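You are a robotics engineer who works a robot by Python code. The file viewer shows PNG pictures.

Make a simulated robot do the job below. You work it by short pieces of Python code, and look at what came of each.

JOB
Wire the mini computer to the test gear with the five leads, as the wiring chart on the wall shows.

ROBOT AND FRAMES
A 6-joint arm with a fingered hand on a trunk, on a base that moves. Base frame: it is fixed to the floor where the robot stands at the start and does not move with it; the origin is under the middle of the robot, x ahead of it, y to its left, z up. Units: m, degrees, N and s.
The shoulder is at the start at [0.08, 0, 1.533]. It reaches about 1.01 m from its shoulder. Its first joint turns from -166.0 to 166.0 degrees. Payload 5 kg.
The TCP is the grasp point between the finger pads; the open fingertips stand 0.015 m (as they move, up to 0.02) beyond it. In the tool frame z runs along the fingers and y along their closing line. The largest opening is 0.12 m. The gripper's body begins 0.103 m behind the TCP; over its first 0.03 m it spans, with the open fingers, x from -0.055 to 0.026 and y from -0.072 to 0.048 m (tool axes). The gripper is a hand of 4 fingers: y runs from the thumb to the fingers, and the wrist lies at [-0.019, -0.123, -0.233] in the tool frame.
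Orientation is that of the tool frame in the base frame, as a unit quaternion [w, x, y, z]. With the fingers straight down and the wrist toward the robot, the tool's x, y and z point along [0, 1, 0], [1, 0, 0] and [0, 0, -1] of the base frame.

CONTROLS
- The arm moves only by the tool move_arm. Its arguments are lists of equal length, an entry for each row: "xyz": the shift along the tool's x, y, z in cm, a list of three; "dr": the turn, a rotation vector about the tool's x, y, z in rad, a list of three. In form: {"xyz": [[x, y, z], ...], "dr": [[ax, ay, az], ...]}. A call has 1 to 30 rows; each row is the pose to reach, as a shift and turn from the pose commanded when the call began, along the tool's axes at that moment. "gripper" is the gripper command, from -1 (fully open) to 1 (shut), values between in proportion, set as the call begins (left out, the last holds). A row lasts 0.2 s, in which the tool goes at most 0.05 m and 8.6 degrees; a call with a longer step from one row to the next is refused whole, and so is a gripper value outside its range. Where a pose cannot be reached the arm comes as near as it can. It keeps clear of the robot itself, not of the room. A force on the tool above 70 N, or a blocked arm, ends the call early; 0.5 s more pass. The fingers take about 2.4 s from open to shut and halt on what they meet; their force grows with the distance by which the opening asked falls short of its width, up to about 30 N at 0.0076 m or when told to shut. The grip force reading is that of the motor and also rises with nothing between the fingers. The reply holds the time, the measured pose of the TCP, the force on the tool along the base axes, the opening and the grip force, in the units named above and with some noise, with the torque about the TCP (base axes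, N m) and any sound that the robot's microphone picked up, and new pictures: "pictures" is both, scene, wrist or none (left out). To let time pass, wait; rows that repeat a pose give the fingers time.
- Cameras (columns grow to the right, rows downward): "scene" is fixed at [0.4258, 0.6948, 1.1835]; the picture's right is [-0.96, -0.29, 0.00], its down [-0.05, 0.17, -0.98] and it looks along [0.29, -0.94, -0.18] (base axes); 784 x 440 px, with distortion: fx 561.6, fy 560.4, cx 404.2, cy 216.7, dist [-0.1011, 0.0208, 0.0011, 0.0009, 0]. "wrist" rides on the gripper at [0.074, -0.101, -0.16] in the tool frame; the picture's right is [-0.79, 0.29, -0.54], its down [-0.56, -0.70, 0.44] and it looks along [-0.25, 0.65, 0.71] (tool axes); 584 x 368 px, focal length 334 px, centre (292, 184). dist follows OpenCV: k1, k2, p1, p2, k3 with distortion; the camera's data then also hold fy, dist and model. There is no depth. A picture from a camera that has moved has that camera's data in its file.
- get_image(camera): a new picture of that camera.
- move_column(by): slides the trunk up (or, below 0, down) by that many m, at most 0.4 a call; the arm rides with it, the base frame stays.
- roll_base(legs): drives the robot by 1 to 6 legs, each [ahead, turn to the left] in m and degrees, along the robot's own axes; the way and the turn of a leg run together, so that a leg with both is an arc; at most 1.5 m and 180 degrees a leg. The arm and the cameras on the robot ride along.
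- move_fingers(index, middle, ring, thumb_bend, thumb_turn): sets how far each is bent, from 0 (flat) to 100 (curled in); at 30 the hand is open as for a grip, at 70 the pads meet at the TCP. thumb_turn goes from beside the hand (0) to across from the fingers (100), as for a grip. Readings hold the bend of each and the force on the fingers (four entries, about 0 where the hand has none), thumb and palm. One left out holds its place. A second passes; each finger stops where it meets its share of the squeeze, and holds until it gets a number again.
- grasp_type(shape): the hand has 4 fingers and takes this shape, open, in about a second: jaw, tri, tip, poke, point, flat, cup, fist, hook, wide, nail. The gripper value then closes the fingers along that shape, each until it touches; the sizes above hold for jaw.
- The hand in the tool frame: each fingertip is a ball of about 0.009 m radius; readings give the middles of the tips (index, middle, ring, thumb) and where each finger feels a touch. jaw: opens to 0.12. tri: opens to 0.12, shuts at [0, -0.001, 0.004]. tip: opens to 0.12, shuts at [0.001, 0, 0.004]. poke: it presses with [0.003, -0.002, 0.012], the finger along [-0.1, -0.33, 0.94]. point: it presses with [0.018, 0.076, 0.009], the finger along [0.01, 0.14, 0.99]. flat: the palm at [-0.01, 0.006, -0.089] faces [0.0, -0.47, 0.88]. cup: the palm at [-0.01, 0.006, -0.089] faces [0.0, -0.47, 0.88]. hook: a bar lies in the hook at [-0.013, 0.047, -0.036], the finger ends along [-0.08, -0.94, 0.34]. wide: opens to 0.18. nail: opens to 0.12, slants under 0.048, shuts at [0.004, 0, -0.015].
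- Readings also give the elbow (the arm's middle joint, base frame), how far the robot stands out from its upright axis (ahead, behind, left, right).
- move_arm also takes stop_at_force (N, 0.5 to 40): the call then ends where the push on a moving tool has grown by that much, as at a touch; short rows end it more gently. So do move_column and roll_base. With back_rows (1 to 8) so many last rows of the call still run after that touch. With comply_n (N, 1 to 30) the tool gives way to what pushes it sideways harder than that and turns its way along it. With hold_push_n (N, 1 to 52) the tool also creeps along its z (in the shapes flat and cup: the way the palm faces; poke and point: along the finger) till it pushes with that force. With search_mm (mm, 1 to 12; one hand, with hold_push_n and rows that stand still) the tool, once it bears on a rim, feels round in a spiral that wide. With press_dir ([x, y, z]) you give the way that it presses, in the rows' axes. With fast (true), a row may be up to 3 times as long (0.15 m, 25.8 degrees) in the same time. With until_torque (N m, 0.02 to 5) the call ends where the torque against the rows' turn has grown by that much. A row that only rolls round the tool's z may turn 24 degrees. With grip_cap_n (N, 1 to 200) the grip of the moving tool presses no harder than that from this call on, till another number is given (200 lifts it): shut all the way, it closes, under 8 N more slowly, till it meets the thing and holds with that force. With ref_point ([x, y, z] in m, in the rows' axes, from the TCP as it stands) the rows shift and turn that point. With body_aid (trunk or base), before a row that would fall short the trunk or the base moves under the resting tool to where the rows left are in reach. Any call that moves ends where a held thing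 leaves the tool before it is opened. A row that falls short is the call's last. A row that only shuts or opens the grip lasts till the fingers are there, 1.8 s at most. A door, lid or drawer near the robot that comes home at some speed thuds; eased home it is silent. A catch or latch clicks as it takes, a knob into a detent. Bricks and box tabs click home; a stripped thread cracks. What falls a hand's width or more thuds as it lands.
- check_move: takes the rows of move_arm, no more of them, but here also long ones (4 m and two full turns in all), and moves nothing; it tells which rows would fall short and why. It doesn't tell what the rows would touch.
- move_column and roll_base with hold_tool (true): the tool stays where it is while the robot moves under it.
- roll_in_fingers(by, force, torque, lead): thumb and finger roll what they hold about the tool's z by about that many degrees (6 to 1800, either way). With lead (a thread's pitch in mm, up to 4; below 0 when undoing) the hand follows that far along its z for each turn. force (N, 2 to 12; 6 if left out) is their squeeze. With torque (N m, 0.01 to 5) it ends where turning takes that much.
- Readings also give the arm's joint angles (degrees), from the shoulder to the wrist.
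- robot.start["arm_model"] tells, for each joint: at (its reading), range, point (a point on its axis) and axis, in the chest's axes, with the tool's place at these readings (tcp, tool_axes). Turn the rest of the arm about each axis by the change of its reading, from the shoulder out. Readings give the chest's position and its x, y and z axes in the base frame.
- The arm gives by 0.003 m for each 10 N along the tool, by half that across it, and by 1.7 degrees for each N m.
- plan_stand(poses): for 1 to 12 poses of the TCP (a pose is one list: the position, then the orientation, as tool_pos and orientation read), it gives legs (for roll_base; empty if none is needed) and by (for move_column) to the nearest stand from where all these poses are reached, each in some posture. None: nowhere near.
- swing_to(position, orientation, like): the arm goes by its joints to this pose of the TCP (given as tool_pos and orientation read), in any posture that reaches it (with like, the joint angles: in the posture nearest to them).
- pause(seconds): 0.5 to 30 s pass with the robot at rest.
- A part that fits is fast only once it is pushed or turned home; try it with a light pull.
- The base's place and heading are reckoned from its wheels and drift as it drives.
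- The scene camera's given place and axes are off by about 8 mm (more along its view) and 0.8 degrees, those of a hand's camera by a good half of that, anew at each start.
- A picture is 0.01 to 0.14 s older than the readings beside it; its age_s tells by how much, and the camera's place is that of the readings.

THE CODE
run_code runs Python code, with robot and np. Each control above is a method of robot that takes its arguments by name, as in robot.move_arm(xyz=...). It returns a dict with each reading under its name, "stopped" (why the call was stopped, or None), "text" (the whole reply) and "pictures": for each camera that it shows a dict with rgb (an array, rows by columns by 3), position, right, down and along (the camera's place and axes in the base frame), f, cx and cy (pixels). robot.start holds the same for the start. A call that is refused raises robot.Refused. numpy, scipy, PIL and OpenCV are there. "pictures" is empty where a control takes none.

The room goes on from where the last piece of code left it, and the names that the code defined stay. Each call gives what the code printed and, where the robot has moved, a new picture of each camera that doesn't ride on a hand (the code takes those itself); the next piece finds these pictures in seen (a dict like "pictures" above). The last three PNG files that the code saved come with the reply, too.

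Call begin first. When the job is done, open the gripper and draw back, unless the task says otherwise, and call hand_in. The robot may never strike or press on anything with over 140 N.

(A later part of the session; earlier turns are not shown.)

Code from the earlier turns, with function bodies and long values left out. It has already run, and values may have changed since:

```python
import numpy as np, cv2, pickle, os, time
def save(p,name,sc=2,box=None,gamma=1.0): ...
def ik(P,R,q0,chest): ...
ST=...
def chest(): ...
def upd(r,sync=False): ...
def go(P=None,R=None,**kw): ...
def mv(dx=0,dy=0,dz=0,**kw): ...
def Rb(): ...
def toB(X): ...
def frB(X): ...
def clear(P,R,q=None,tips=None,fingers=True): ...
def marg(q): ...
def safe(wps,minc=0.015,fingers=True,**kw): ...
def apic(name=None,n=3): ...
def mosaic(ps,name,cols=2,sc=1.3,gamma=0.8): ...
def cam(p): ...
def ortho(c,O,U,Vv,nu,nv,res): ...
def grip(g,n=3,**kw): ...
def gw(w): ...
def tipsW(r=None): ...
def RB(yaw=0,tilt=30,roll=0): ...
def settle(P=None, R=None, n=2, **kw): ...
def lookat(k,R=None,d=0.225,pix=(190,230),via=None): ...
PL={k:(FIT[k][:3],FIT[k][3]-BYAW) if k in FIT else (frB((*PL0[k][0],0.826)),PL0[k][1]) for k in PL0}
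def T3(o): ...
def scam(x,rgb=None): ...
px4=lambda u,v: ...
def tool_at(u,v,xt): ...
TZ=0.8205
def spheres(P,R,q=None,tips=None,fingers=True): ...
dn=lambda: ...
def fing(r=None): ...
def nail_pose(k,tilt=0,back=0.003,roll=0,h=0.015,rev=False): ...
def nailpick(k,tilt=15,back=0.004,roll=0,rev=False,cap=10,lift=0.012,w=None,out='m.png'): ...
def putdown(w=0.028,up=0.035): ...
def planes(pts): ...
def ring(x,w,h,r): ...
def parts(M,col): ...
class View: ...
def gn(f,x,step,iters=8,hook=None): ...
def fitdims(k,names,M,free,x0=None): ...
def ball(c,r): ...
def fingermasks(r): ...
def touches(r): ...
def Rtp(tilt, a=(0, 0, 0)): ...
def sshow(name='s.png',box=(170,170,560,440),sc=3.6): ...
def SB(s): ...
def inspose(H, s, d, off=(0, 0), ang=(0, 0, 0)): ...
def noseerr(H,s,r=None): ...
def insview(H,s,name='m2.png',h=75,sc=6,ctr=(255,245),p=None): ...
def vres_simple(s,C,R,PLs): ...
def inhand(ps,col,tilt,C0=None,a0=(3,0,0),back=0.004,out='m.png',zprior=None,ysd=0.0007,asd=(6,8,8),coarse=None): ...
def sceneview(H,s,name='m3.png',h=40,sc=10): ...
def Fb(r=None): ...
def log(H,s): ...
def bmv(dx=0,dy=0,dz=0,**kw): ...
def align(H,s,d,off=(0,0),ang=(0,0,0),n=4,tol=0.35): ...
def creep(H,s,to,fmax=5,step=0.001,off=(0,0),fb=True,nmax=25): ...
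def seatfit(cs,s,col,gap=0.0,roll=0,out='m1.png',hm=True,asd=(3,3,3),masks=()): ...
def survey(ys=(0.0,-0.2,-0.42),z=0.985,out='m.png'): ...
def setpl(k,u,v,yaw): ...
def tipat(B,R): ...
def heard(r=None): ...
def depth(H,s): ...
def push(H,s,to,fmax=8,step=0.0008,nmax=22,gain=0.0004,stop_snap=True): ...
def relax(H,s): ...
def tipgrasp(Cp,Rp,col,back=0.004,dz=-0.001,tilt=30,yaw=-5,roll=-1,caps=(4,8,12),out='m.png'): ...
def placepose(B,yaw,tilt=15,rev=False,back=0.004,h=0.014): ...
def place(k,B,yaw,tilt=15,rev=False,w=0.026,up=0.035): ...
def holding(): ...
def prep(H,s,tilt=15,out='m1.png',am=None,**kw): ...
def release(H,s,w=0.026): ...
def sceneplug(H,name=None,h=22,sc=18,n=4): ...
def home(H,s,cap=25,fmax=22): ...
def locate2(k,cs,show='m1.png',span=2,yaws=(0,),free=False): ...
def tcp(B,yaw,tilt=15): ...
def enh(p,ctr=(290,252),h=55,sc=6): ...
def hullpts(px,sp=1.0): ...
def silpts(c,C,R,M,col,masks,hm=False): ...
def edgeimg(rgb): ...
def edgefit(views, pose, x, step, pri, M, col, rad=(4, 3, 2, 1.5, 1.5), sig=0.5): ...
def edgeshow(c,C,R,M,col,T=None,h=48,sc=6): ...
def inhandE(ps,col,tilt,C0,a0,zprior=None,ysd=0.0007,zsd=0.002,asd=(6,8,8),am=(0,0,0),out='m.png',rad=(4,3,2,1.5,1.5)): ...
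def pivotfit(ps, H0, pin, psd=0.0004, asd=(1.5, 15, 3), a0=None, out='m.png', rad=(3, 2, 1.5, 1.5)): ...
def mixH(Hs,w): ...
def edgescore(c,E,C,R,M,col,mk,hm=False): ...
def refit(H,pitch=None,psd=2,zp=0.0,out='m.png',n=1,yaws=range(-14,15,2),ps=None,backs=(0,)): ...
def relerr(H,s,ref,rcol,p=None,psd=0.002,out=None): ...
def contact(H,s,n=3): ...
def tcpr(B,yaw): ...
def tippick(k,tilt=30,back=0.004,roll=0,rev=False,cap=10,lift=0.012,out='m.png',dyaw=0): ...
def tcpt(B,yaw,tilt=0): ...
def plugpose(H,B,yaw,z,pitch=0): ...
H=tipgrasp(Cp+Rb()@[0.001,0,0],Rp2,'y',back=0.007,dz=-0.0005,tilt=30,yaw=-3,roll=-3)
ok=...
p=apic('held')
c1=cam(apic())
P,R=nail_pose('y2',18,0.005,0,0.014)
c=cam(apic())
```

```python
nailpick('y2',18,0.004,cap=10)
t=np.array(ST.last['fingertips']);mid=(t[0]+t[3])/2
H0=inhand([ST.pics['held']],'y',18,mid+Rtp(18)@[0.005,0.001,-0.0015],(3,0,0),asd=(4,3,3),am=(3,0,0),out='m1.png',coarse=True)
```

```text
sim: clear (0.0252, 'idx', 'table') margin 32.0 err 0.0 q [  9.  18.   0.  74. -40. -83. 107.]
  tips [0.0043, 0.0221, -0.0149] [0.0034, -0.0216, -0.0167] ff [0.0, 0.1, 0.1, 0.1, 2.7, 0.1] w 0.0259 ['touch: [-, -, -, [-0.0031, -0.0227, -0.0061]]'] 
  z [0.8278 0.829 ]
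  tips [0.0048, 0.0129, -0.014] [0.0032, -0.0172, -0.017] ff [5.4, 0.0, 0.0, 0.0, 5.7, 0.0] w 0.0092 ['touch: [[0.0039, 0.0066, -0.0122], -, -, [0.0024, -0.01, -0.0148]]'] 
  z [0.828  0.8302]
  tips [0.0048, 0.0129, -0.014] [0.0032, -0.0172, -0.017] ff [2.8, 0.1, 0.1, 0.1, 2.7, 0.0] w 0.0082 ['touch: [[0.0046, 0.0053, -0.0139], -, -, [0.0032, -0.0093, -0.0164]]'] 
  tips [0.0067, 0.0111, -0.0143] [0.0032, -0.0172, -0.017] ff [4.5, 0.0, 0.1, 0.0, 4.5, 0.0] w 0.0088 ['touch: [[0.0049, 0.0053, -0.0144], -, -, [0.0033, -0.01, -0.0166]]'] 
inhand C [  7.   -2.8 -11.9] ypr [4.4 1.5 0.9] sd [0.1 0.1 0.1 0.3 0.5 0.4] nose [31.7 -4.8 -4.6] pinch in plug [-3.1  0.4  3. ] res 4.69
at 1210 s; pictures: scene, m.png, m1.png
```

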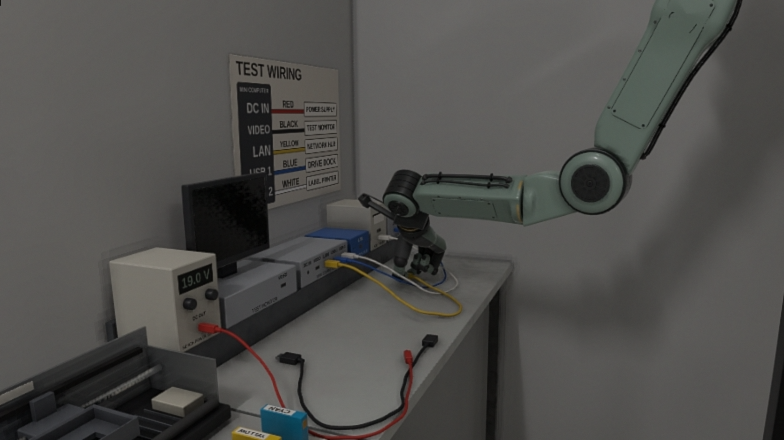

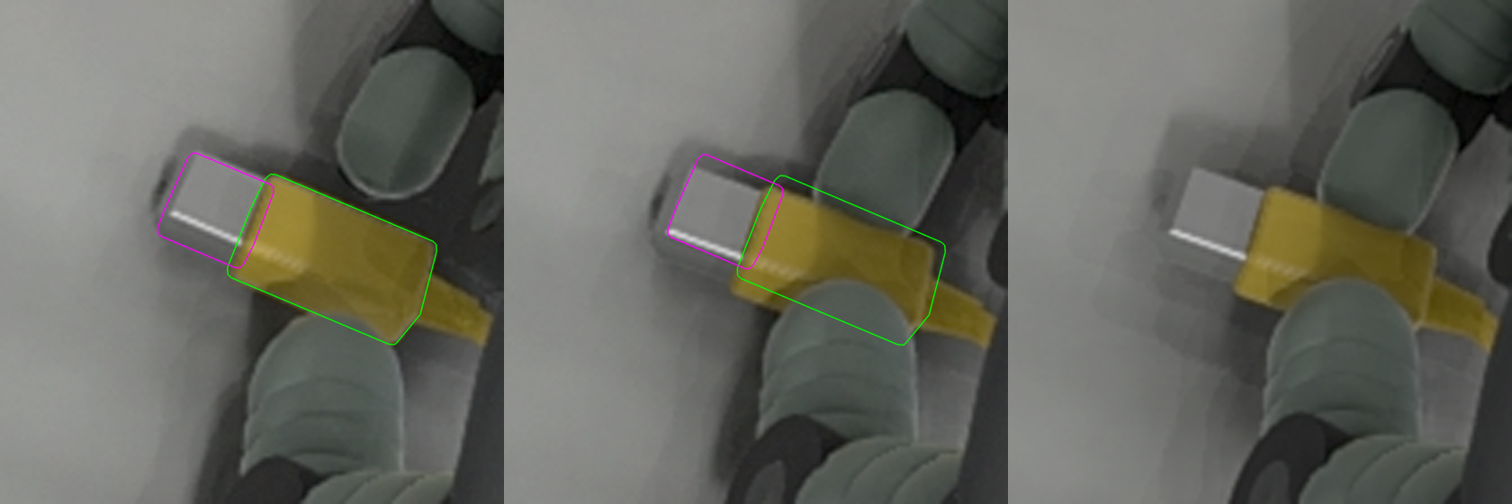

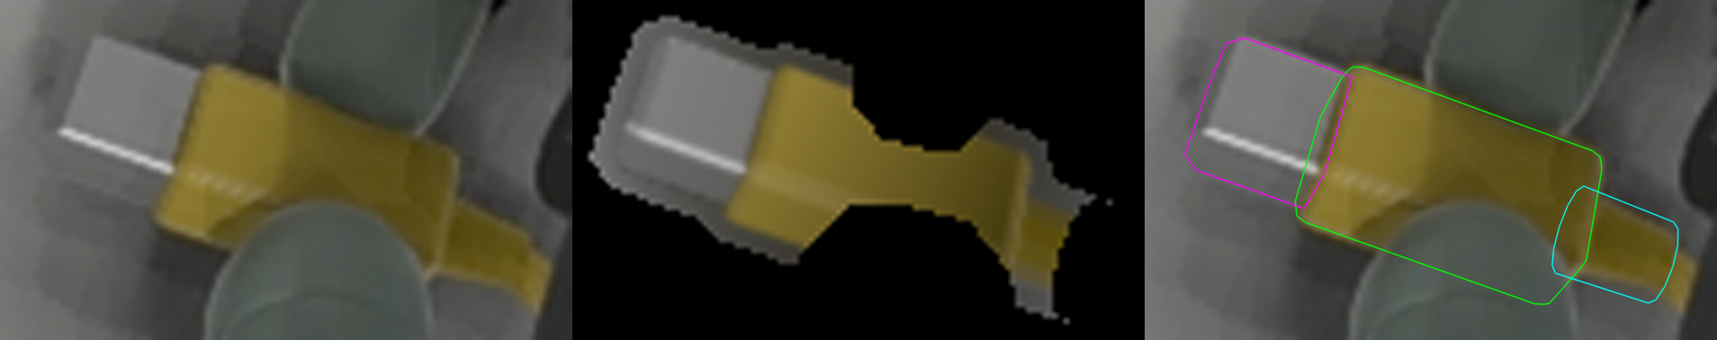

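```python
H=H0
P,R=inspose(H,'hub',-0.014);print('end clear',clear(*inspose(H,'hub',0.0135)))
safe([(ST.P+Rb()@[0.005,0,0.035],ST.R),(P+Rb()@[-0.01,0,-0.002],R),(P,R)],step=0.01,hold=3,minc=0.004,quiet=True,stop_at_force=5);fing()
p=apic('held')
Hf=inhand([p],'y',18,H['C'],H['a'],out='m1.png',zprior=0.0028,am=H['a'],asd=(2,6,3));log(Hf,'hub')
_=insview(Hf,'hub',p=p,ctr=(255,235))
```

```text
end clear (0.0045, 'thip', 'pc')
sim: clear (0.032, 'thip', 'pc') margin 29.4 err 0.0 q [  9.  25.   0.  71. -38. -80.  94.]
  tips [0.0067, 0.0111, -0.0143] [0.0032, -0.0172, -0.017] ff [4.4, 0.1, 0.1, 0.0, 4.5, 0.1] w 0.0088 ['touch: [[0.0042, 0.0054, -0.0134], -, -, [0.0039, -0.0085, -0.0179]]'] 
inhand C [  7.   -2.8 -11.9] ypr [4.4 1.5 0.9] sd [0.1 0.1 0.1 0.2 0.4 0.4] nose [31.7 -4.8 -4.6] pinch in plug [-3.1  0.4  3. ] res 4.65
nose [-14.8  -0.9  -1.2] ang [-0.2  0.2  0. ] F [ 0.3  0.1 -0.1] ff 4.4 4.5 tips [  6.7  11.1 -14.3   3.2 -17.2 -17. ]
at 1215 s; pictures: scene, m1.png, m2.png
```

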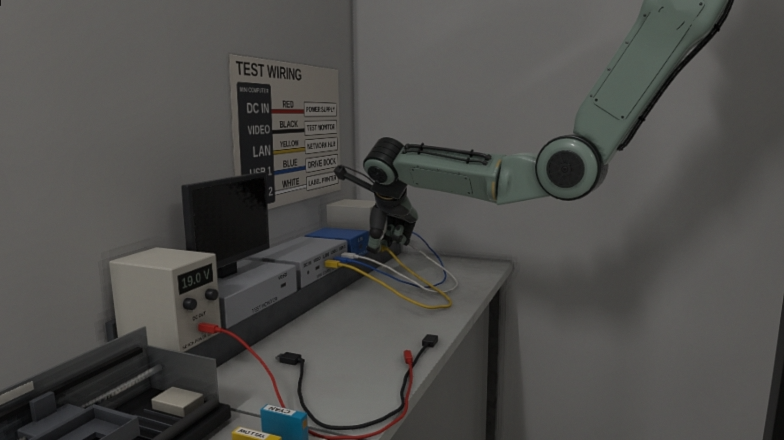

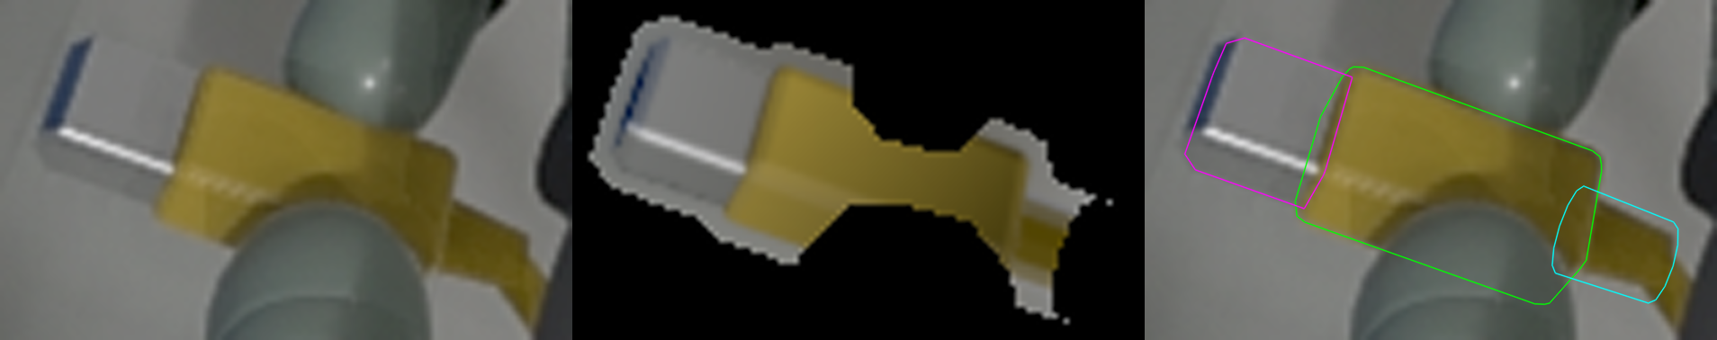

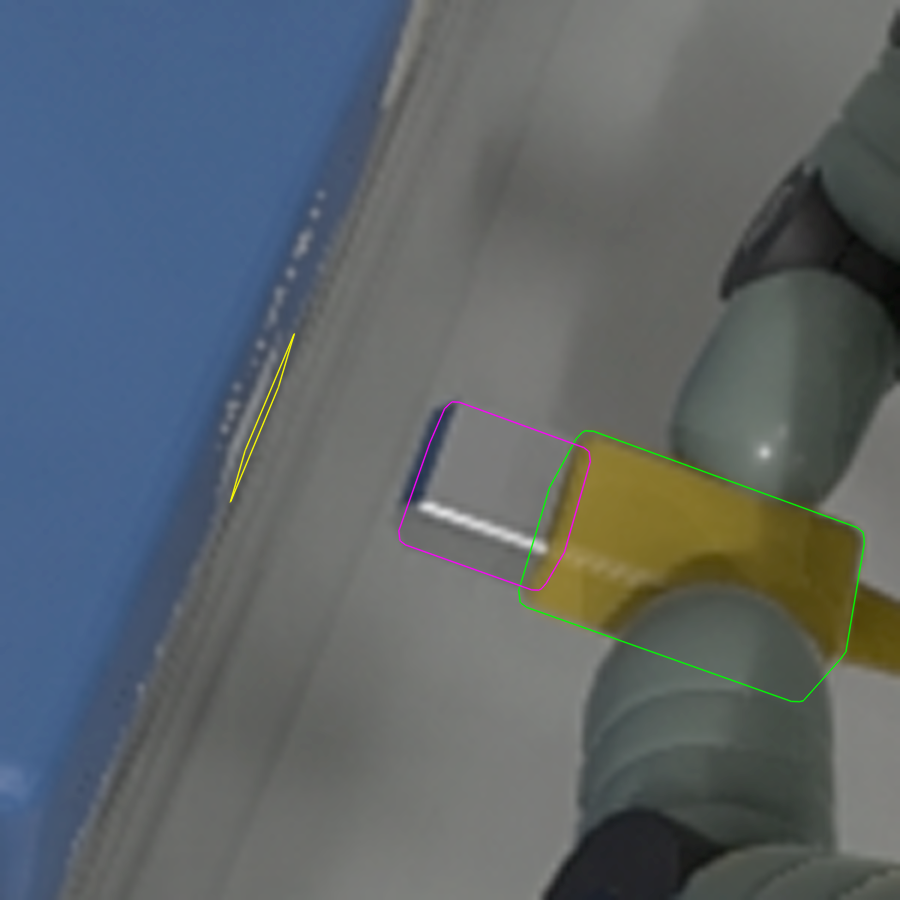

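```python
OFF=(0.0007,0.0006)
align(H,'hub',-0.003,off=OFF)
creep(H,'hub',0.006,fmax=1.8,off=OFF)
p0=apic('held')
push(H,'hub',0.010,fmax=4.5,step=0.0008,nmax=7)
contact(H,'hub',4)
p=apic('held');mosaic([enh(p0,(275,245),55,7),enh(p,(275,245),55,7)],'m.png',2,1,1);fing()
```

```text
nose [-3.7  0.7  0.8] ang [-0.2  0.2  0. ] F [-0.4  0.2 -0.3] ff 4.5 4.5 tips [  6.7  11.1 -14.3   3.2 -17.2 -17. ]  
nose [-1.3  1.6  1. ] ang [-0.2  0.3  0. ] F [ 0.2  0.4 -0.3] ff 4.5 4.5 tips [  6.7  11.1 -14.3   3.2 -17.2 -17. ]  
nose [-0.8  0.4  0.2] ang [-0.2  0.2  0. ] F [ 0.   0.1 -0.6] ff 4.5 4.5 tips [  6.7  11.1 -14.3   3.2 -17.2 -17. ]  
nose [-0.1 -0.7  0.2] ang [-0.2  0.3  0. ] F [-0.1 -0.1 -0.1] ff 4.4 4.5 tips [  6.7  11.1 -14.3   3.2 -17.2 -17. ]  
nose [0.7 1.5 0.2] ang [-0.1  0.2  0.1] F [ 0.1  0.  -0.2] ff 4.5 4.6 tips [  6.7  11.1 -14.3   3.2 -17.2 -17. ]  
nose [1.6 0.3 0.7] ang [-0.2  0.2  0.1] F [ 0.1 -0.1 -0.4] ff 4.6 4.5 tips [  6.7  11.1 -14.3   3.2 -17.2 -17. ]  
nose [3.  0.9 1.1] ang [-0.2  0.3 -0. ] F [-1.2 -0.2  0.2] ff 4.7 4.6 tips [  6.7  11.1 -14.3   3.2 -17.2 -17. ]  
nose [3.9 0.8 0.9] ang [-0.2  0.4  0. ] F [-2.1 -0.5  0.1] ff 5.6 5.6 tips [  4.9  12.3 -13.4   3.2 -17.2 -17. ]  
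d 4.5 nose [4.9 1.9 2.4] ang [-0.2  0.3  0. ] F [-2.3  0.1  0.2] ff 8.9 8.6 tips [  4.9  12.3 -13.4   4.  -16.7 -17.2]  
d 3.8 nose [4.3 1.9 0.9] ang [-0.2  0.3  0. ] F [-3.  -0.1 -0.1] ff 9.4 8.9 tips [  4.9  12.3 -13.4   4.  -16.7 -17.2]  
d 4.9 nose [5.6 1.7 1.1] ang [-0.2  0.4  0.1] F [-3.7  0.   0.3] ff 9.4 9.0 tips [  4.9  12.3 -13.4   4.  -16.7 -17.2]  
d 4.8 nose [5.7 1.3 1.5] ang [-0.3  0.3 -0. ] F [-5.6 -0.7 -0.1] ff 9.8 8.7 tips [  4.9  12.3 -13.4   4.  -16.7 -17.2]  
F [-5.3 -0.6 -0. ] T at nose [-0.024 -0.017 -0.003] contact y,z mm [-0.6  3.2]
  tips [0.0049, 0.0123, -0.0134] [0.004, -0.0167, -0.0172] ff [9.8, 0.1, 0.0, 0.0, 8.7, 0.0] w 0.0078 ['touch: [[0.0034, 0.0049, -0.0121], -, -, [0.0031, -0.0092, -0.0163]]']
at 1229 s; pictures: scene, m.png
```

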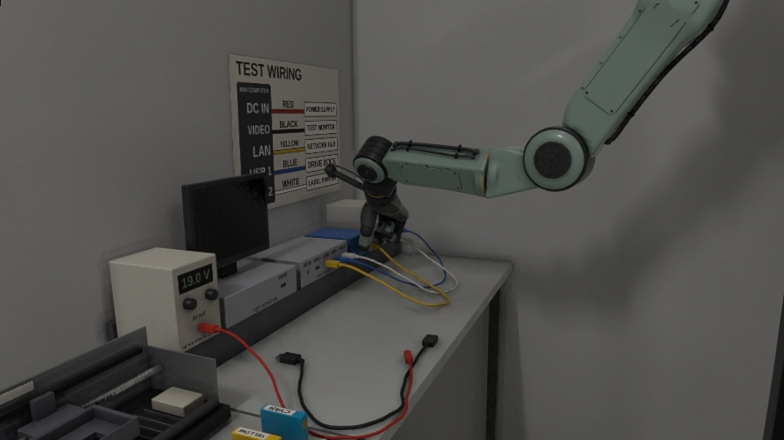

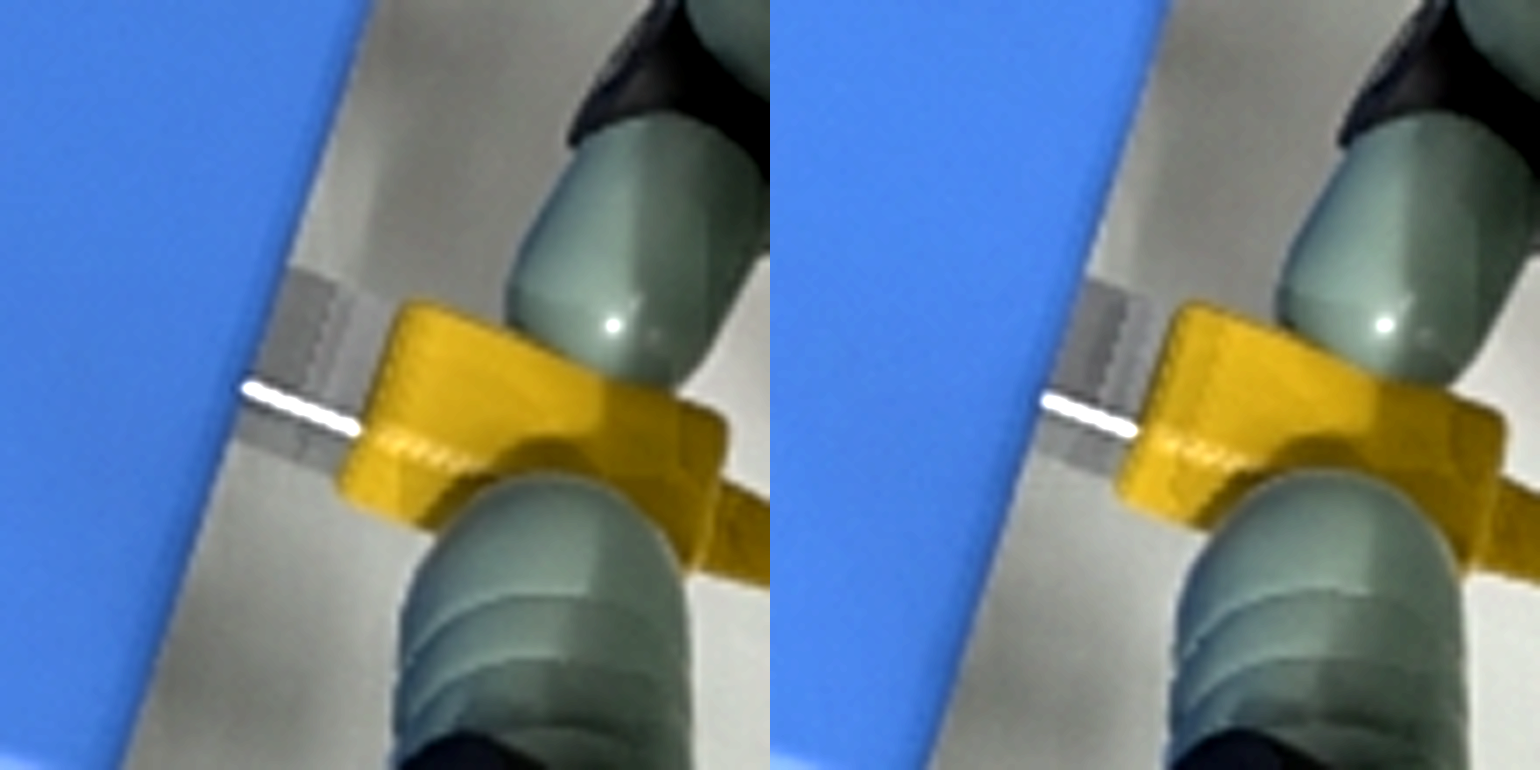

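```python
grip(1,3,grip_cap_n=15)
ok=push(H,'hub',0.02,fmax=9,step=0.0011)
grip(1,3,grip_cap_n=20)
if not ok: ok=push(H,'hub',0.020,fmax=18,step=0.001,nmax=14)
if ok: push(H,'hub',0.03,fmax=14,step=0.0011,nmax=5,stop_snap=False)
p=apic('held');mosaic([enh(p,(275,245),55,7)],'m.png',1,1,1);fing()
```

```text
d 6.8 nose [7.4 1.3 1.7] ang [-0.2  0.4 -0. ] F [-3.7 -0.2  0.5] ff 13.8 13.7 tips [  4.9  12.3 -13.4   4.  -16.7 -17.2]  
d 7.7 nose [8.5 1.2 0.6] ang [-0.2  0.3  0. ] F [-5.   0.1  0.8] ff 13.9 13.9 tips [  4.9  12.3 -13.4   4.  -16.7 -17.2]  
d 8.0 nose [9.1 1.1 1. ] ang [-0.2  0.3  0. ] F [-6.3  0.3  0.4] ff 13.8 13.8 tips [  4.9  12.3 -13.4   4.  -16.7 -17.2]  
d 8.2 nose [9.3 1.1 0.7] ang [-0.3  0.3  0.1] F [-6.8 -0.5  0.7] ff 14.3 13.3 tips [  4.9  12.3 -13.4   4.  -16.7 -17.2]  
d 8.1 nose [9.5 1.1 0.3] ang [-0.3  0.2  0. ] F [-8.1 -0.2  0.3] ff 13.6 13.4 tips [  4.9  12.3 -13.4   4.  -16.7 -17.2]  
d 9.1 nose [10.7  1.5  0.1] ang [-0.3  0.2  0. ] F [-9.5 -0.7  0.3] ff 13.2 12.1 tips [  4.9  12.3 -13.4   4.  -16.7 -17.2]  
d 10.0 nose [11.9  0.8 -0.2] ang [-0.3  0.2  0. ] F [-10.8  -0.2   0.8] ff 19.7 20.1 tips [  5.4  12.  -14.1   3.5 -15.1 -16.8]  
d 10.2 nose [11.8  0.8  0.3] ang [-0.3  0.2  0. ] F [-9.4  0.  -0.4] ff 19.2 19.0 tips [  5.4  12.  -14.1   3.5 -15.1 -16.8]  
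d 11.6 nose [13.3  0.5  0.3] ang [-0.2  0.2  0. ] F [-10.2   0.5   0.4] ff 19.2 19.6 tips [  5.4  12.  -14.1   3.5 -15.1 -16.8]  
d 11.8 nose [13.7  0.5 -0.2] ang [-0.3  0.1  0. ] F [-11.5   0.6  -0.3] ff 18.9 19.4 tips [  5.4  12.  -14.1   3.5 -15.1 -16.8]  
d 13.6 nose [15.3  1.4 -0.4] ang [-0.2  0.2  0.1] F [-9.8  0.3  0.7] ff 19.2 19.7 tips [  5.4  12.  -14.1   3.5 -15.1 -16.8] ['heard: snap'] 
d 14.2 nose [16.3  1.2 -0.2] ang [-0.2  0.2  0.1] F [-12.5   0.5   0.3] ff 19.3 19.6 tips [  5.4  12.  -14.1   3.5 -15.1 -16.8]  
d 13.8 nose [16.1  0.4 -0.7] ang [-0.2  0.2  0.1] F [-13.3   0.8   0.7] ff 19.2 19.8 tips [  5.4  12.  -14.1   3.5 -15.1 -16.8]  
d 14.4 nose [17.1  0.4 -0.7] ang [-0.3  0.1  0.1] F [-15.8   1.3  -0.3] ff 18.5 20.5 tips [  5.4  12.  -14.1   3.5 -15.1 -16.8]  
  tips [0.0054, 0.012, -0.0141] [0.0035, -0.0151, -0.0168] ff [18.5, 0.0, 0.0, 0.1, 20.5, 0.0] w 0.0063 ['touch: [[0.0022, 0.0061, -0.0099], -, -, [0.001, -0.0079, -0.0119]]']
at 1243 s; pictures: scene, m.png
```

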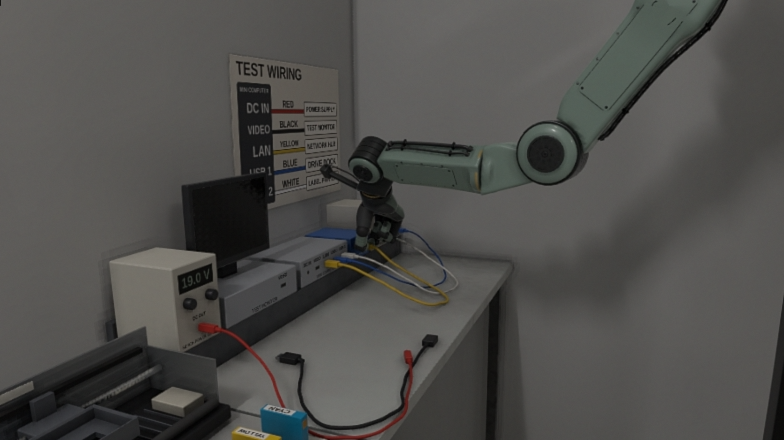

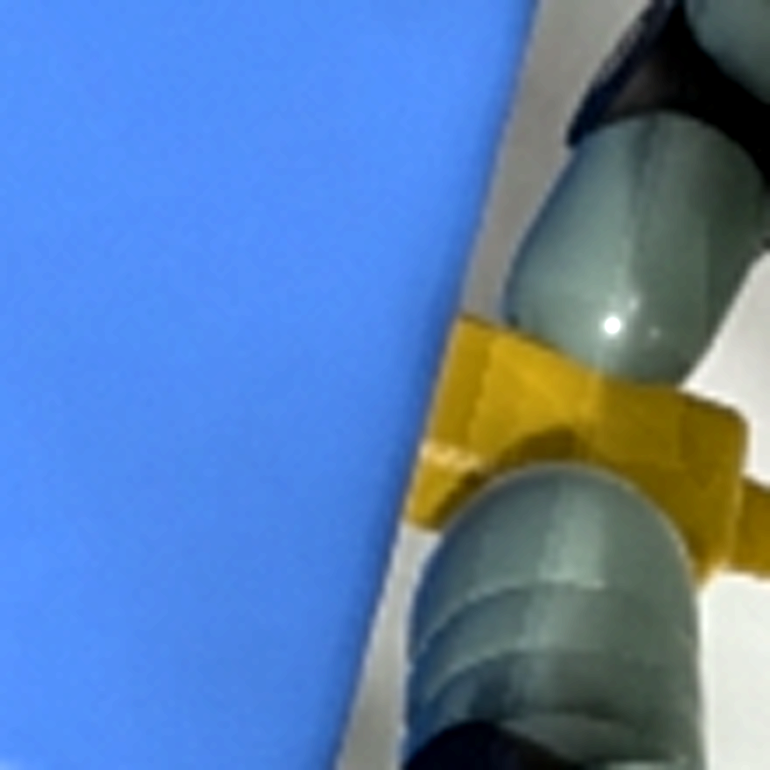

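```python
release(H,'hub',0.024)
safe([(frB((-0.085,-0.475,0.945)),RB(10,42))],quiet=True,minc=0.01,hold=2)
c1=cam(apic());save(c1['rgb'],'m2.png',2)
_=seatfit([c1],'hub','y',out='m1.png',psd=0.001)
safe([(frB((-0.17,-0.40,0.99)),RB(20,25))],quiet=True,minc=0.01)
survey((-0.28,-0.12,0.02))
```

```text
nose [13.5  1.   1.2] ang [-0.1  0.4  0. ] F [-1.6 -0.2 -0.5] ff 18.9 18.5 tips [  5.4  10.7 -14.8   4.7 -16.5 -15.9]  
nose [13.7  1.7  0.8] ang [-0.2  0.2  0.1] F [-0.1  0.  -0.1] ff 0.0 0.1 tips [  4.   21.8 -14.1   2.9 -21.8 -16.5]  
sim: clear (0.0499, 'dip', 'prn') margin 36.7 err 0.0 q [ 21.   5.   0. 100. -19. -55.  79.]
seat hub front [-1.1  1.8  1.3] ypr [-0.7  0.1  4.8]
sim: clear (0.0931, 'dip', 'prn') margin 25.5 err 0.0 q [ 14.   0.   0. 121. -19. -82.  62.]
sim: clear (0.1706, 'idx', 'table') margin 15.2 err 0.0 q [ 22.  -6.   0. 132.   7. -87.  11.]
sim: clear (0.1706, 'idx', 'table') margin 12.8 err 0.0 q [-11.  -8.   0. 133. -13. -89.  37.]
sim: clear (0.1706, 'idx', 'table') margin 14.9 err 0.0 q [-34.  -0.   0. 125. -27. -95.  55.]
at 1261 s; pictures: scene, m2.png, m1.png, m.png
```

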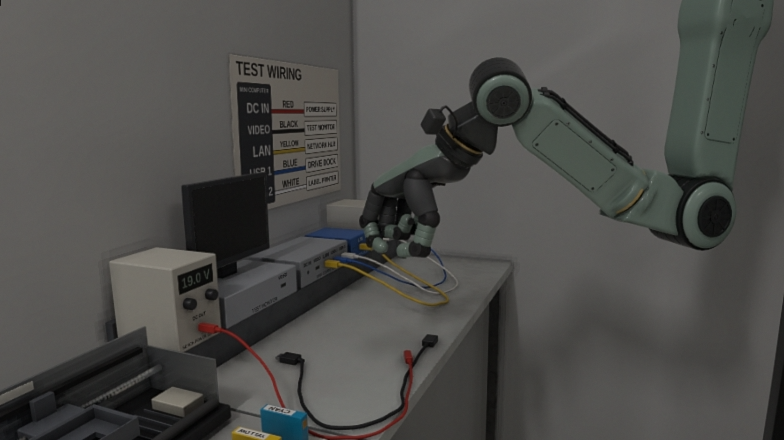

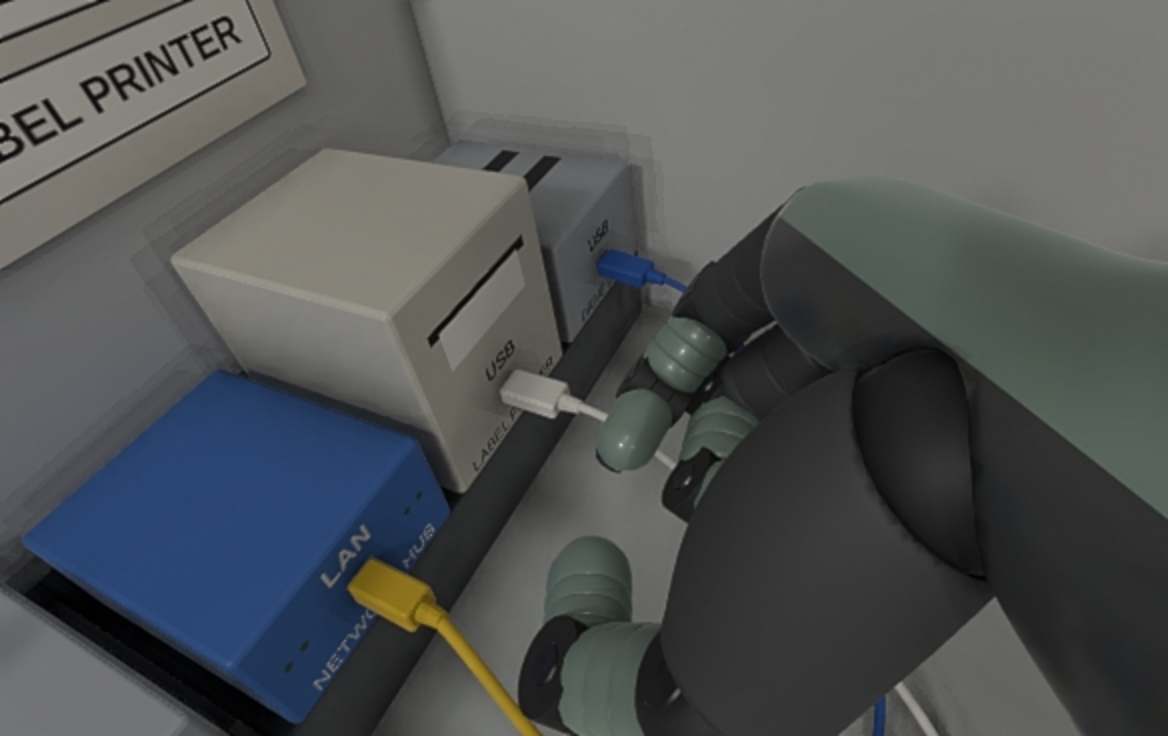

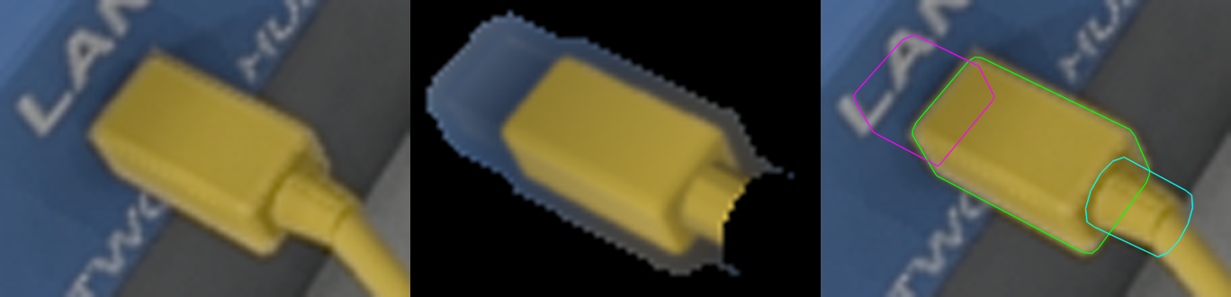

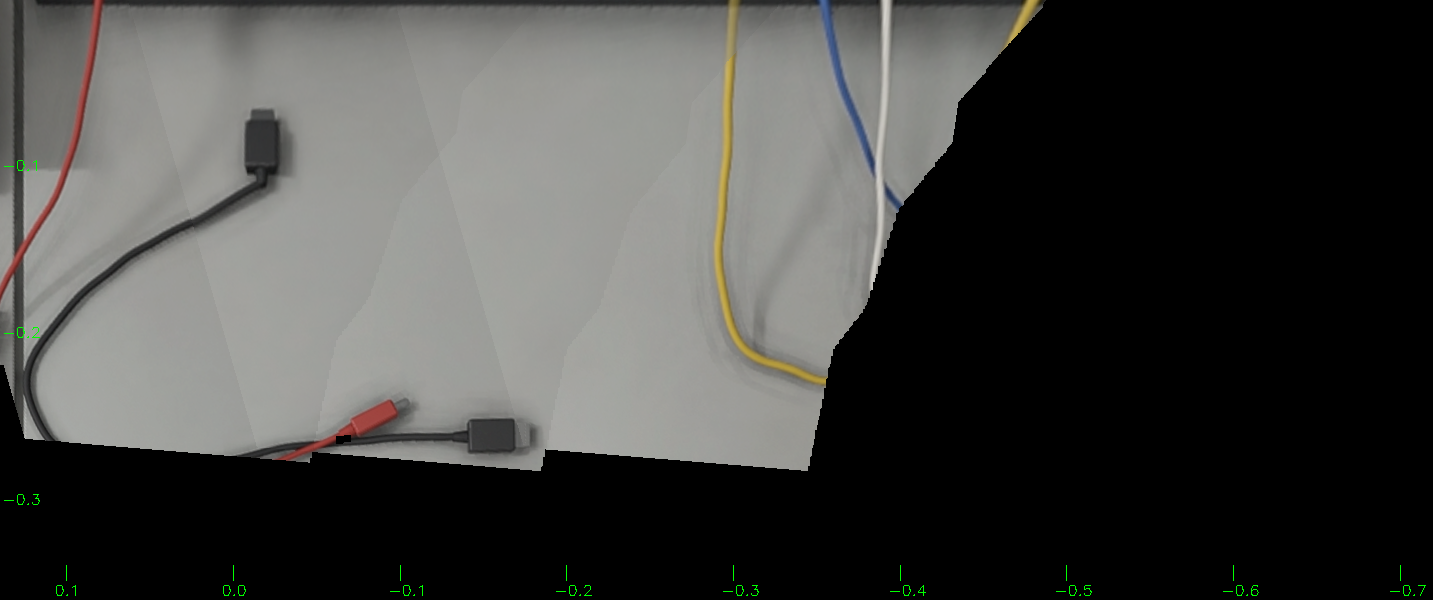

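```python
setpl('r1',375,416,-64);setpl('k2',491,435,-90)
c=lookat('r1',RB(100,5),d=0.25);locate2('r1',[c],yaws=(-5,0,5),span=3,free=True);save(c['rgb'],'m2.png',2)
for yaw in(-64,-50,-35):
  for tilt in(5,15):
    P,R=placepose(toB(PL['r1'][0]),yaw,tilt);q,e=ik(P,R,[-20,10,0,90,-45,-95,130],chest());print(yaw,tilt,round(e,4),round(marg(q)),q.round(0))
```

```text
sim: clear (0.0693, 'idx', 'table') margin 22.0 err 0.0 q [ -7. -10.   0. 118.   5. -71.  -0.]
r1 [-0.2516 -0.0847  0.8264] -61.6 [ 0.0006 -4.2718 -1.9219] res 4.21
-64 5 0.0445 0 [ -24.   37.    0.   38.   -5. -115.  172.]
-64 15 0.0591 0 [ -27.   32.    0.   46.  -12. -115.  172.]
-50 5 0.032 0 [ -29.   34.    0.   42.  -11. -115.  172.]
-50 15 0.0308 0 [ -32.   27.    0.   55.  -19. -115.  172.]
-35 5 0.0301 0 [ -32.   22.    0.   64.  -20. -115.  155.]
-35 15 0.0194 0 [ -36.   20.    0.   67.  -27. -115.  161.]
at 1263 s; pictures: scene, m1.png, m2.png
```

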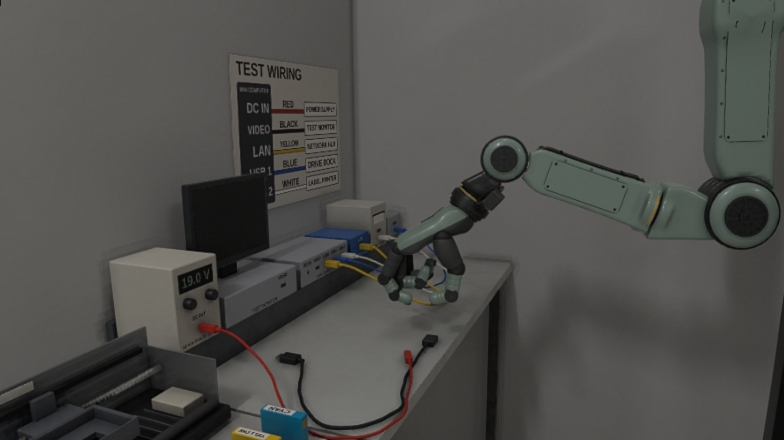

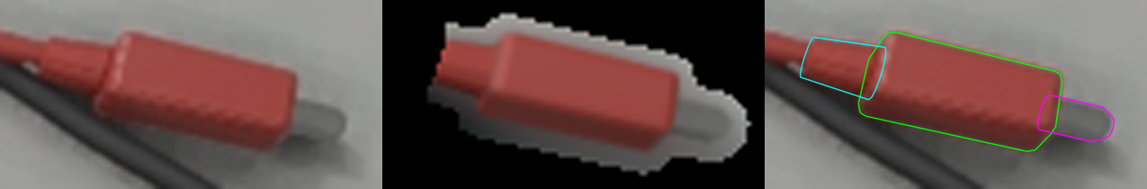

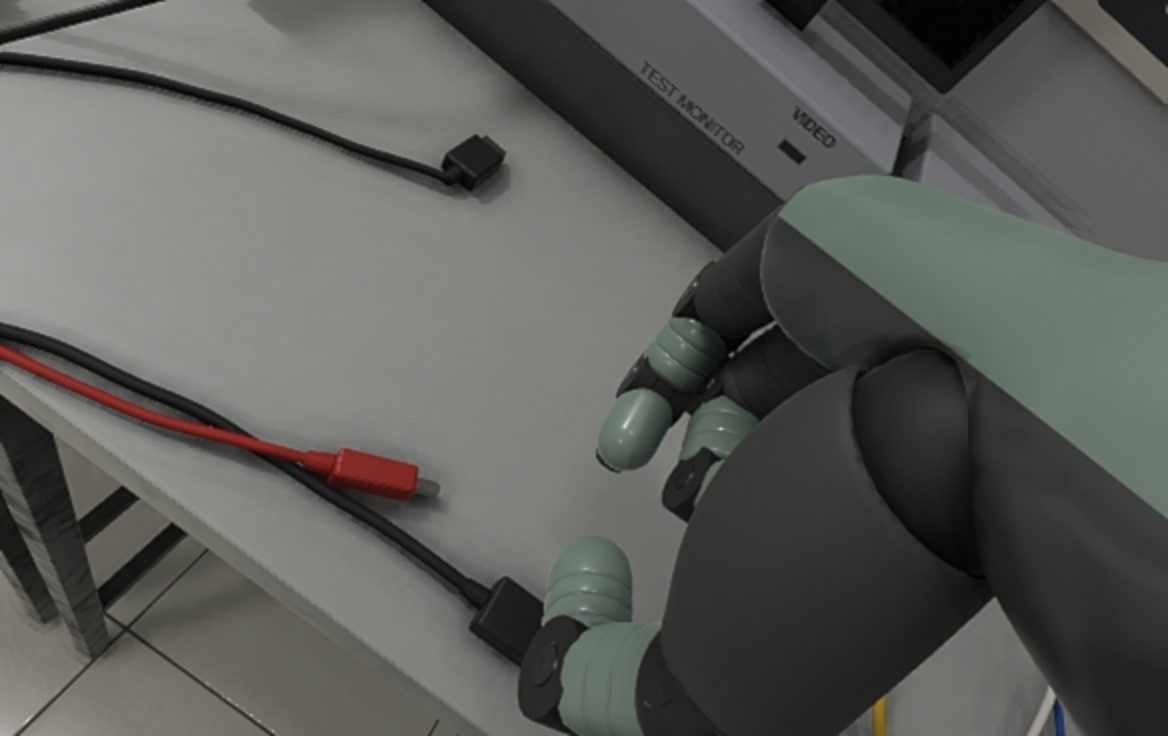

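```python
safe([(ST.P+[0,0,0.06],ST.R)],quiet=True)
upd(robot.grasp_type(shape='tip'));grip(gw(0.020),8,grip_cap_n=200);fing()
c=lookat('r1',RB(116,0),d=0.225);locate2('r1',[c],yaws=(-3,0,3),span=2)
O=frB((-0.19,0.0,0.8235));im=ortho(c,O,Rb()@[0,-1,0],Rb()@[-1,0,0],1000,600,0.0002);im=(255*(im/255.)**0.8).astype(np.uint8)
for x in np.arange(-0.2,-0.305,-0.02): v=int((-0.19-x)/.0002);cv2.line(im,(0,v),(15,v),(0,255,0));cv2.putText(im,'%.2f'%x,(17,v+4),0,0.45,(0,255,0))
for y in np.arange(-0.02,-0.2,-0.02): u=int(-y/.0002);cv2.line(im,(u,0),(u,15),(0,255,0));cv2.putText(im,'%.2f'%y,(u-20,30),0,0.45,(0,255,0))
save(im,'m.png',1)
```

```text
sim: clear (0.0993, 'idx', 'table') margin 20.8 err 0.0 q [ -7.  -7.   0. 126.   5. -82.   1.]
  tips [0.0014, 0.0189, 0.0055] [0.0005, -0.0205, 0.0039] ff [0.1, 0.0, 0.0, 0.0, 0.0, 0.1] w 0.0181 [] 
sim: clear (0.032, 'idx', 'table') margin 25.7 err 0.0 q [ -6.  -5.   0. 111.  12. -71. -19.]
r1 [-0.251  -0.085   0.8264] -63.5 [] res 4.05
at 1270 s; pictures: scene, m1.png, m.png
```

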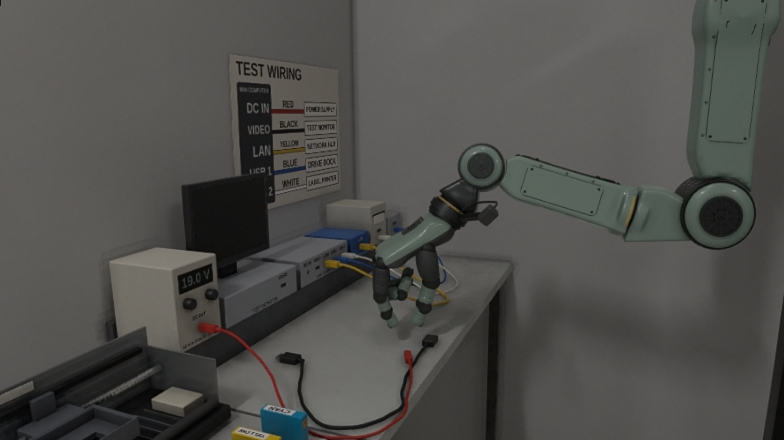

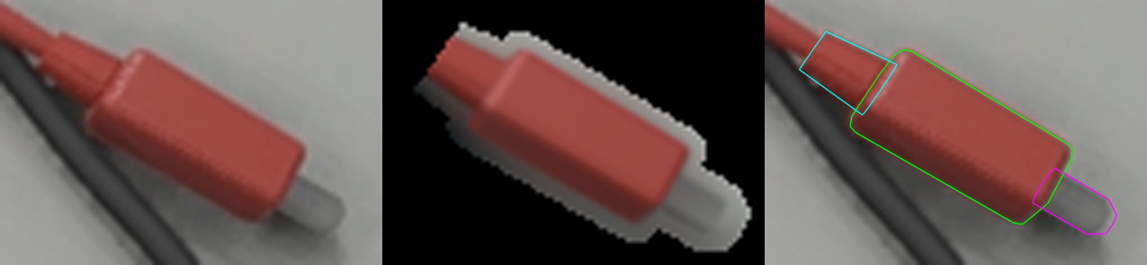

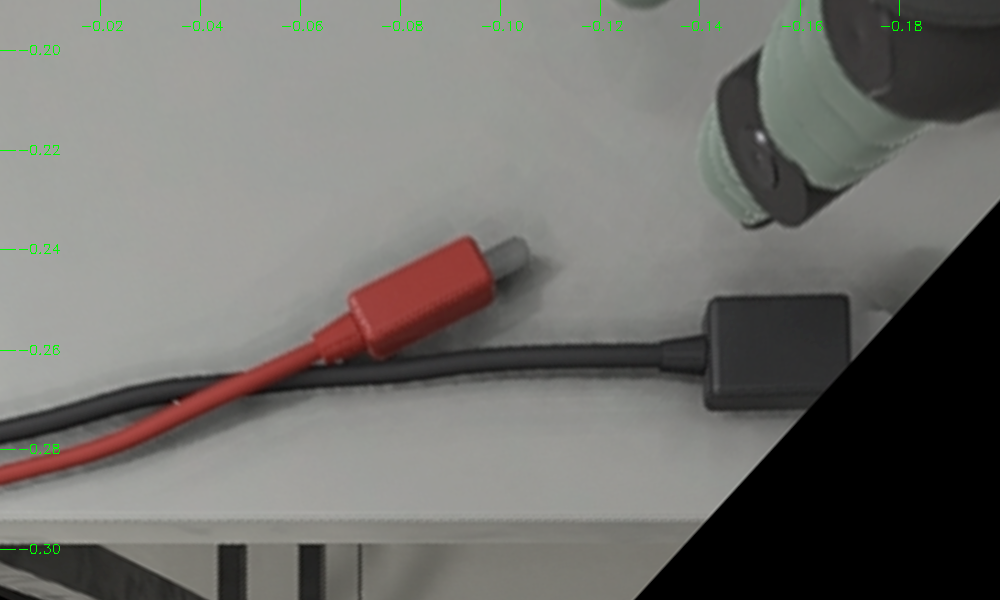

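```python
def thumbat(B,h,yaw=116,tilt=0):
    R=RB(yaw,tilt);t=np.array([0.0003,-0.0205,0.0037]);return frB((B[0],B[1],TZ+h))-R@t,R
safe([thumbat((-0.249,-0.119),0.035)],quiet=True,minc=0.008)
settle(*thumbat((-0.249,-0.119),0.016),step=0.008)
go(hold=5,hold_push_n=2,press_dir=dn(),quiet=True);fing();print(toB(tipsW()[[0,3]]))
mv(dz=0.0015,quiet=True,hold=1);h=toB(tipsW()[3])[2]-TZ;print(h,ST.last['force'])
dz=ST.P[2]-thumbat((0,0),h)[0][2]
ims=[cv2.resize(apic(n=1)['rgb'][150:368,130:400],None,fx=2,fy=2)]
for seg in([(-0.245,-0.109),(-0.237,-0.102)],[(-0.229,-0.094),(-0.223,-0.085)]):
    safe([(thumbat(b,h)[0]+[0,0,dz],ST.R) for b in seg],step=0.003,quiet=True,minc=-0.003,hold=1);fing()
    ims.append(cv2.resize(apic(n=1)['rgb'][150:368,130:400],None,fx=2,fy=2))
mosaic(ims,'m.png',3,0.85,1);sshow('m2.png',(370,300,460,400),8)
```

```text
sim: clear (0.0247, 'idx', 'table') margin 37.0 err 0.0 q [-10.  -6.   0. 110.   9. -69. -15.]
  tips [0.0014, 0.0189, 0.0055] [0.0005, -0.0205, 0.0039] ff [0.0, 0.0, 0.0, 0.1, 0.2, 0.0] w 0.0181 [] 
[[-0.2139 -0.1007  0.8298]
 [-0.2489 -0.1188  0.8313]]
0.012453467733529955 [-0.2, 0.0, -0.3]
sim: clear (0.0035, 'idx', 'table') margin 41.0 err 0.0 q [-12.  -4.   0. 105.   8. -64. -13.]
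  tips [0.0014, 0.0189, 0.0055] [0.0005, -0.0205, 0.0039] ff [0.0, 0.0, 0.1, 0.0, 0.2, 0.0] w 0.0187 [] 
sim: clear (0.0035, 'idx', 'table') margin 43.8 err 0.0 q [-14.  -1.   0. 102.   7. -64. -11.]
  tips [0.0014, 0.0189, 0.0055] [0.0005, -0.0205, 0.0039] ff [0.0, 0.1, 0.0, 0.0, 0.2, 0.0] w 0.0187 []
at 1277 s; pictures: scene, m.png, m2.png
```

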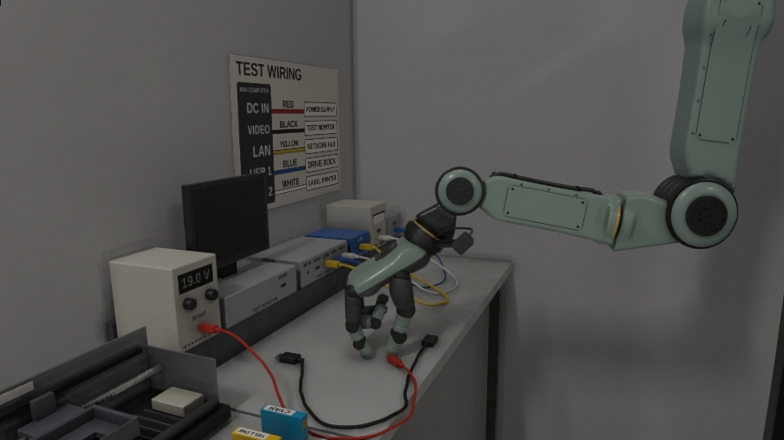

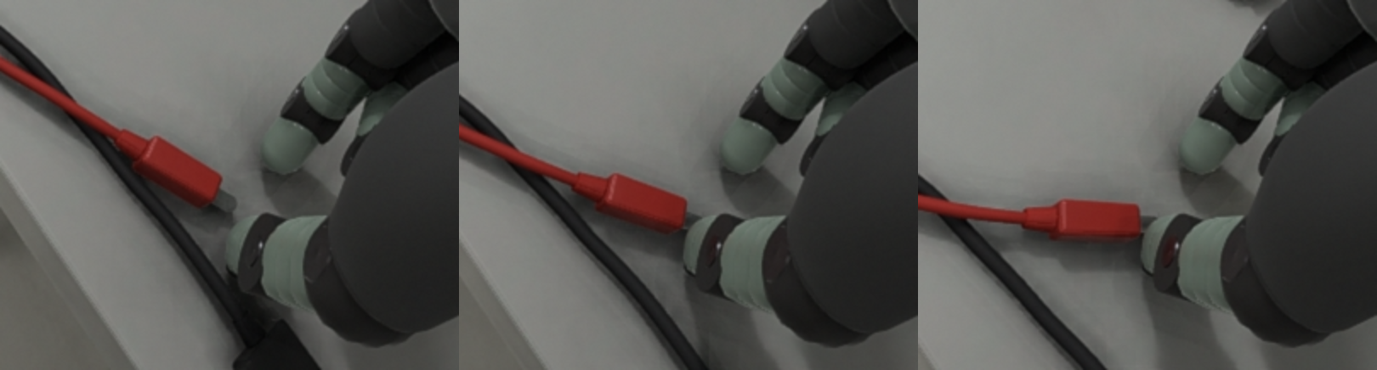

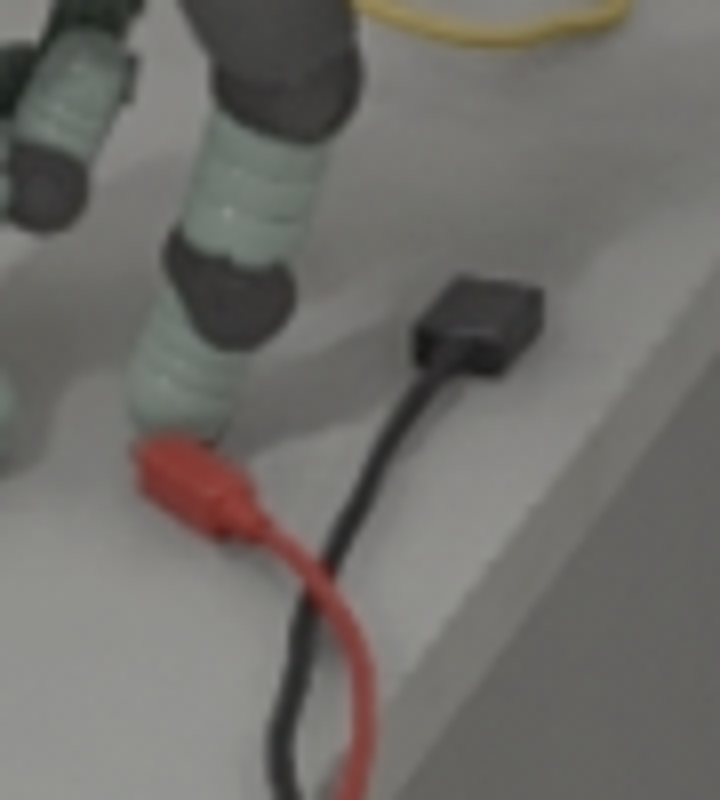

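```python
safe([(thumbat(b,h)[0]+[0,0,dz],ST.R) for b in [(-0.218,-0.075),(-0.214,-0.064)]],step=0.003,quiet=True,minc=-0.003,hold=1)
ims=[cv2.resize(apic(n=1)['rgb'][150:368,130:400],None,fx=2,fy=2)]
bmv(0.001,-0.006,0.002,step=0.002);mv(dz=0.03,step=0.008,quiet=True)
bmv(-0.005,-0.03,0,hold=2)
c=cam(apic());ims.append(cv2.resize(c['rgb'][150:368,130:400],None,fx=2,fy=2));mosaic(ims,'m1.png',2,0.85,1)
def omap(c,x0=-0.17,y0=0.03,name='m.png'):
    O=frB((x0,y0,0.825));im=ortho(c,O,Rb()@[0,-1,0],Rb()@[-1,0,0],1000,650,0.0002);im=(255*(im/255.)**0.8).astype(np.uint8)
    for x in np.arange(np.floor(x0*50)/50,x0-0.13,-0.02): v=int((x0-x)/.0002);cv2.line(im,(0,v),(15,v),(0,255,0));cv2.putText(im,'%.2f'%x,(17,v+4),0,0.45,(0,255,0))
    for y in np.arange(np.floor(y0*50)/50,y0-0.2,-0.02): u=int((y0-y)/.0002);cv2.line(im,(u,0),(u,15),(0,255,0));cv2.putText(im,'%.2f'%y,(u-20,30),0,0.45,(0,255,0))
    save(im,name,1)
omap(c)
```

```text
sim: clear (0.0035, 'idx', 'table') margin 46.1 err 0.0 q [-17.   1.   0. 100.   5. -64.  -8.]
at 1283 s; pictures: scene, m1.png, m.png
```

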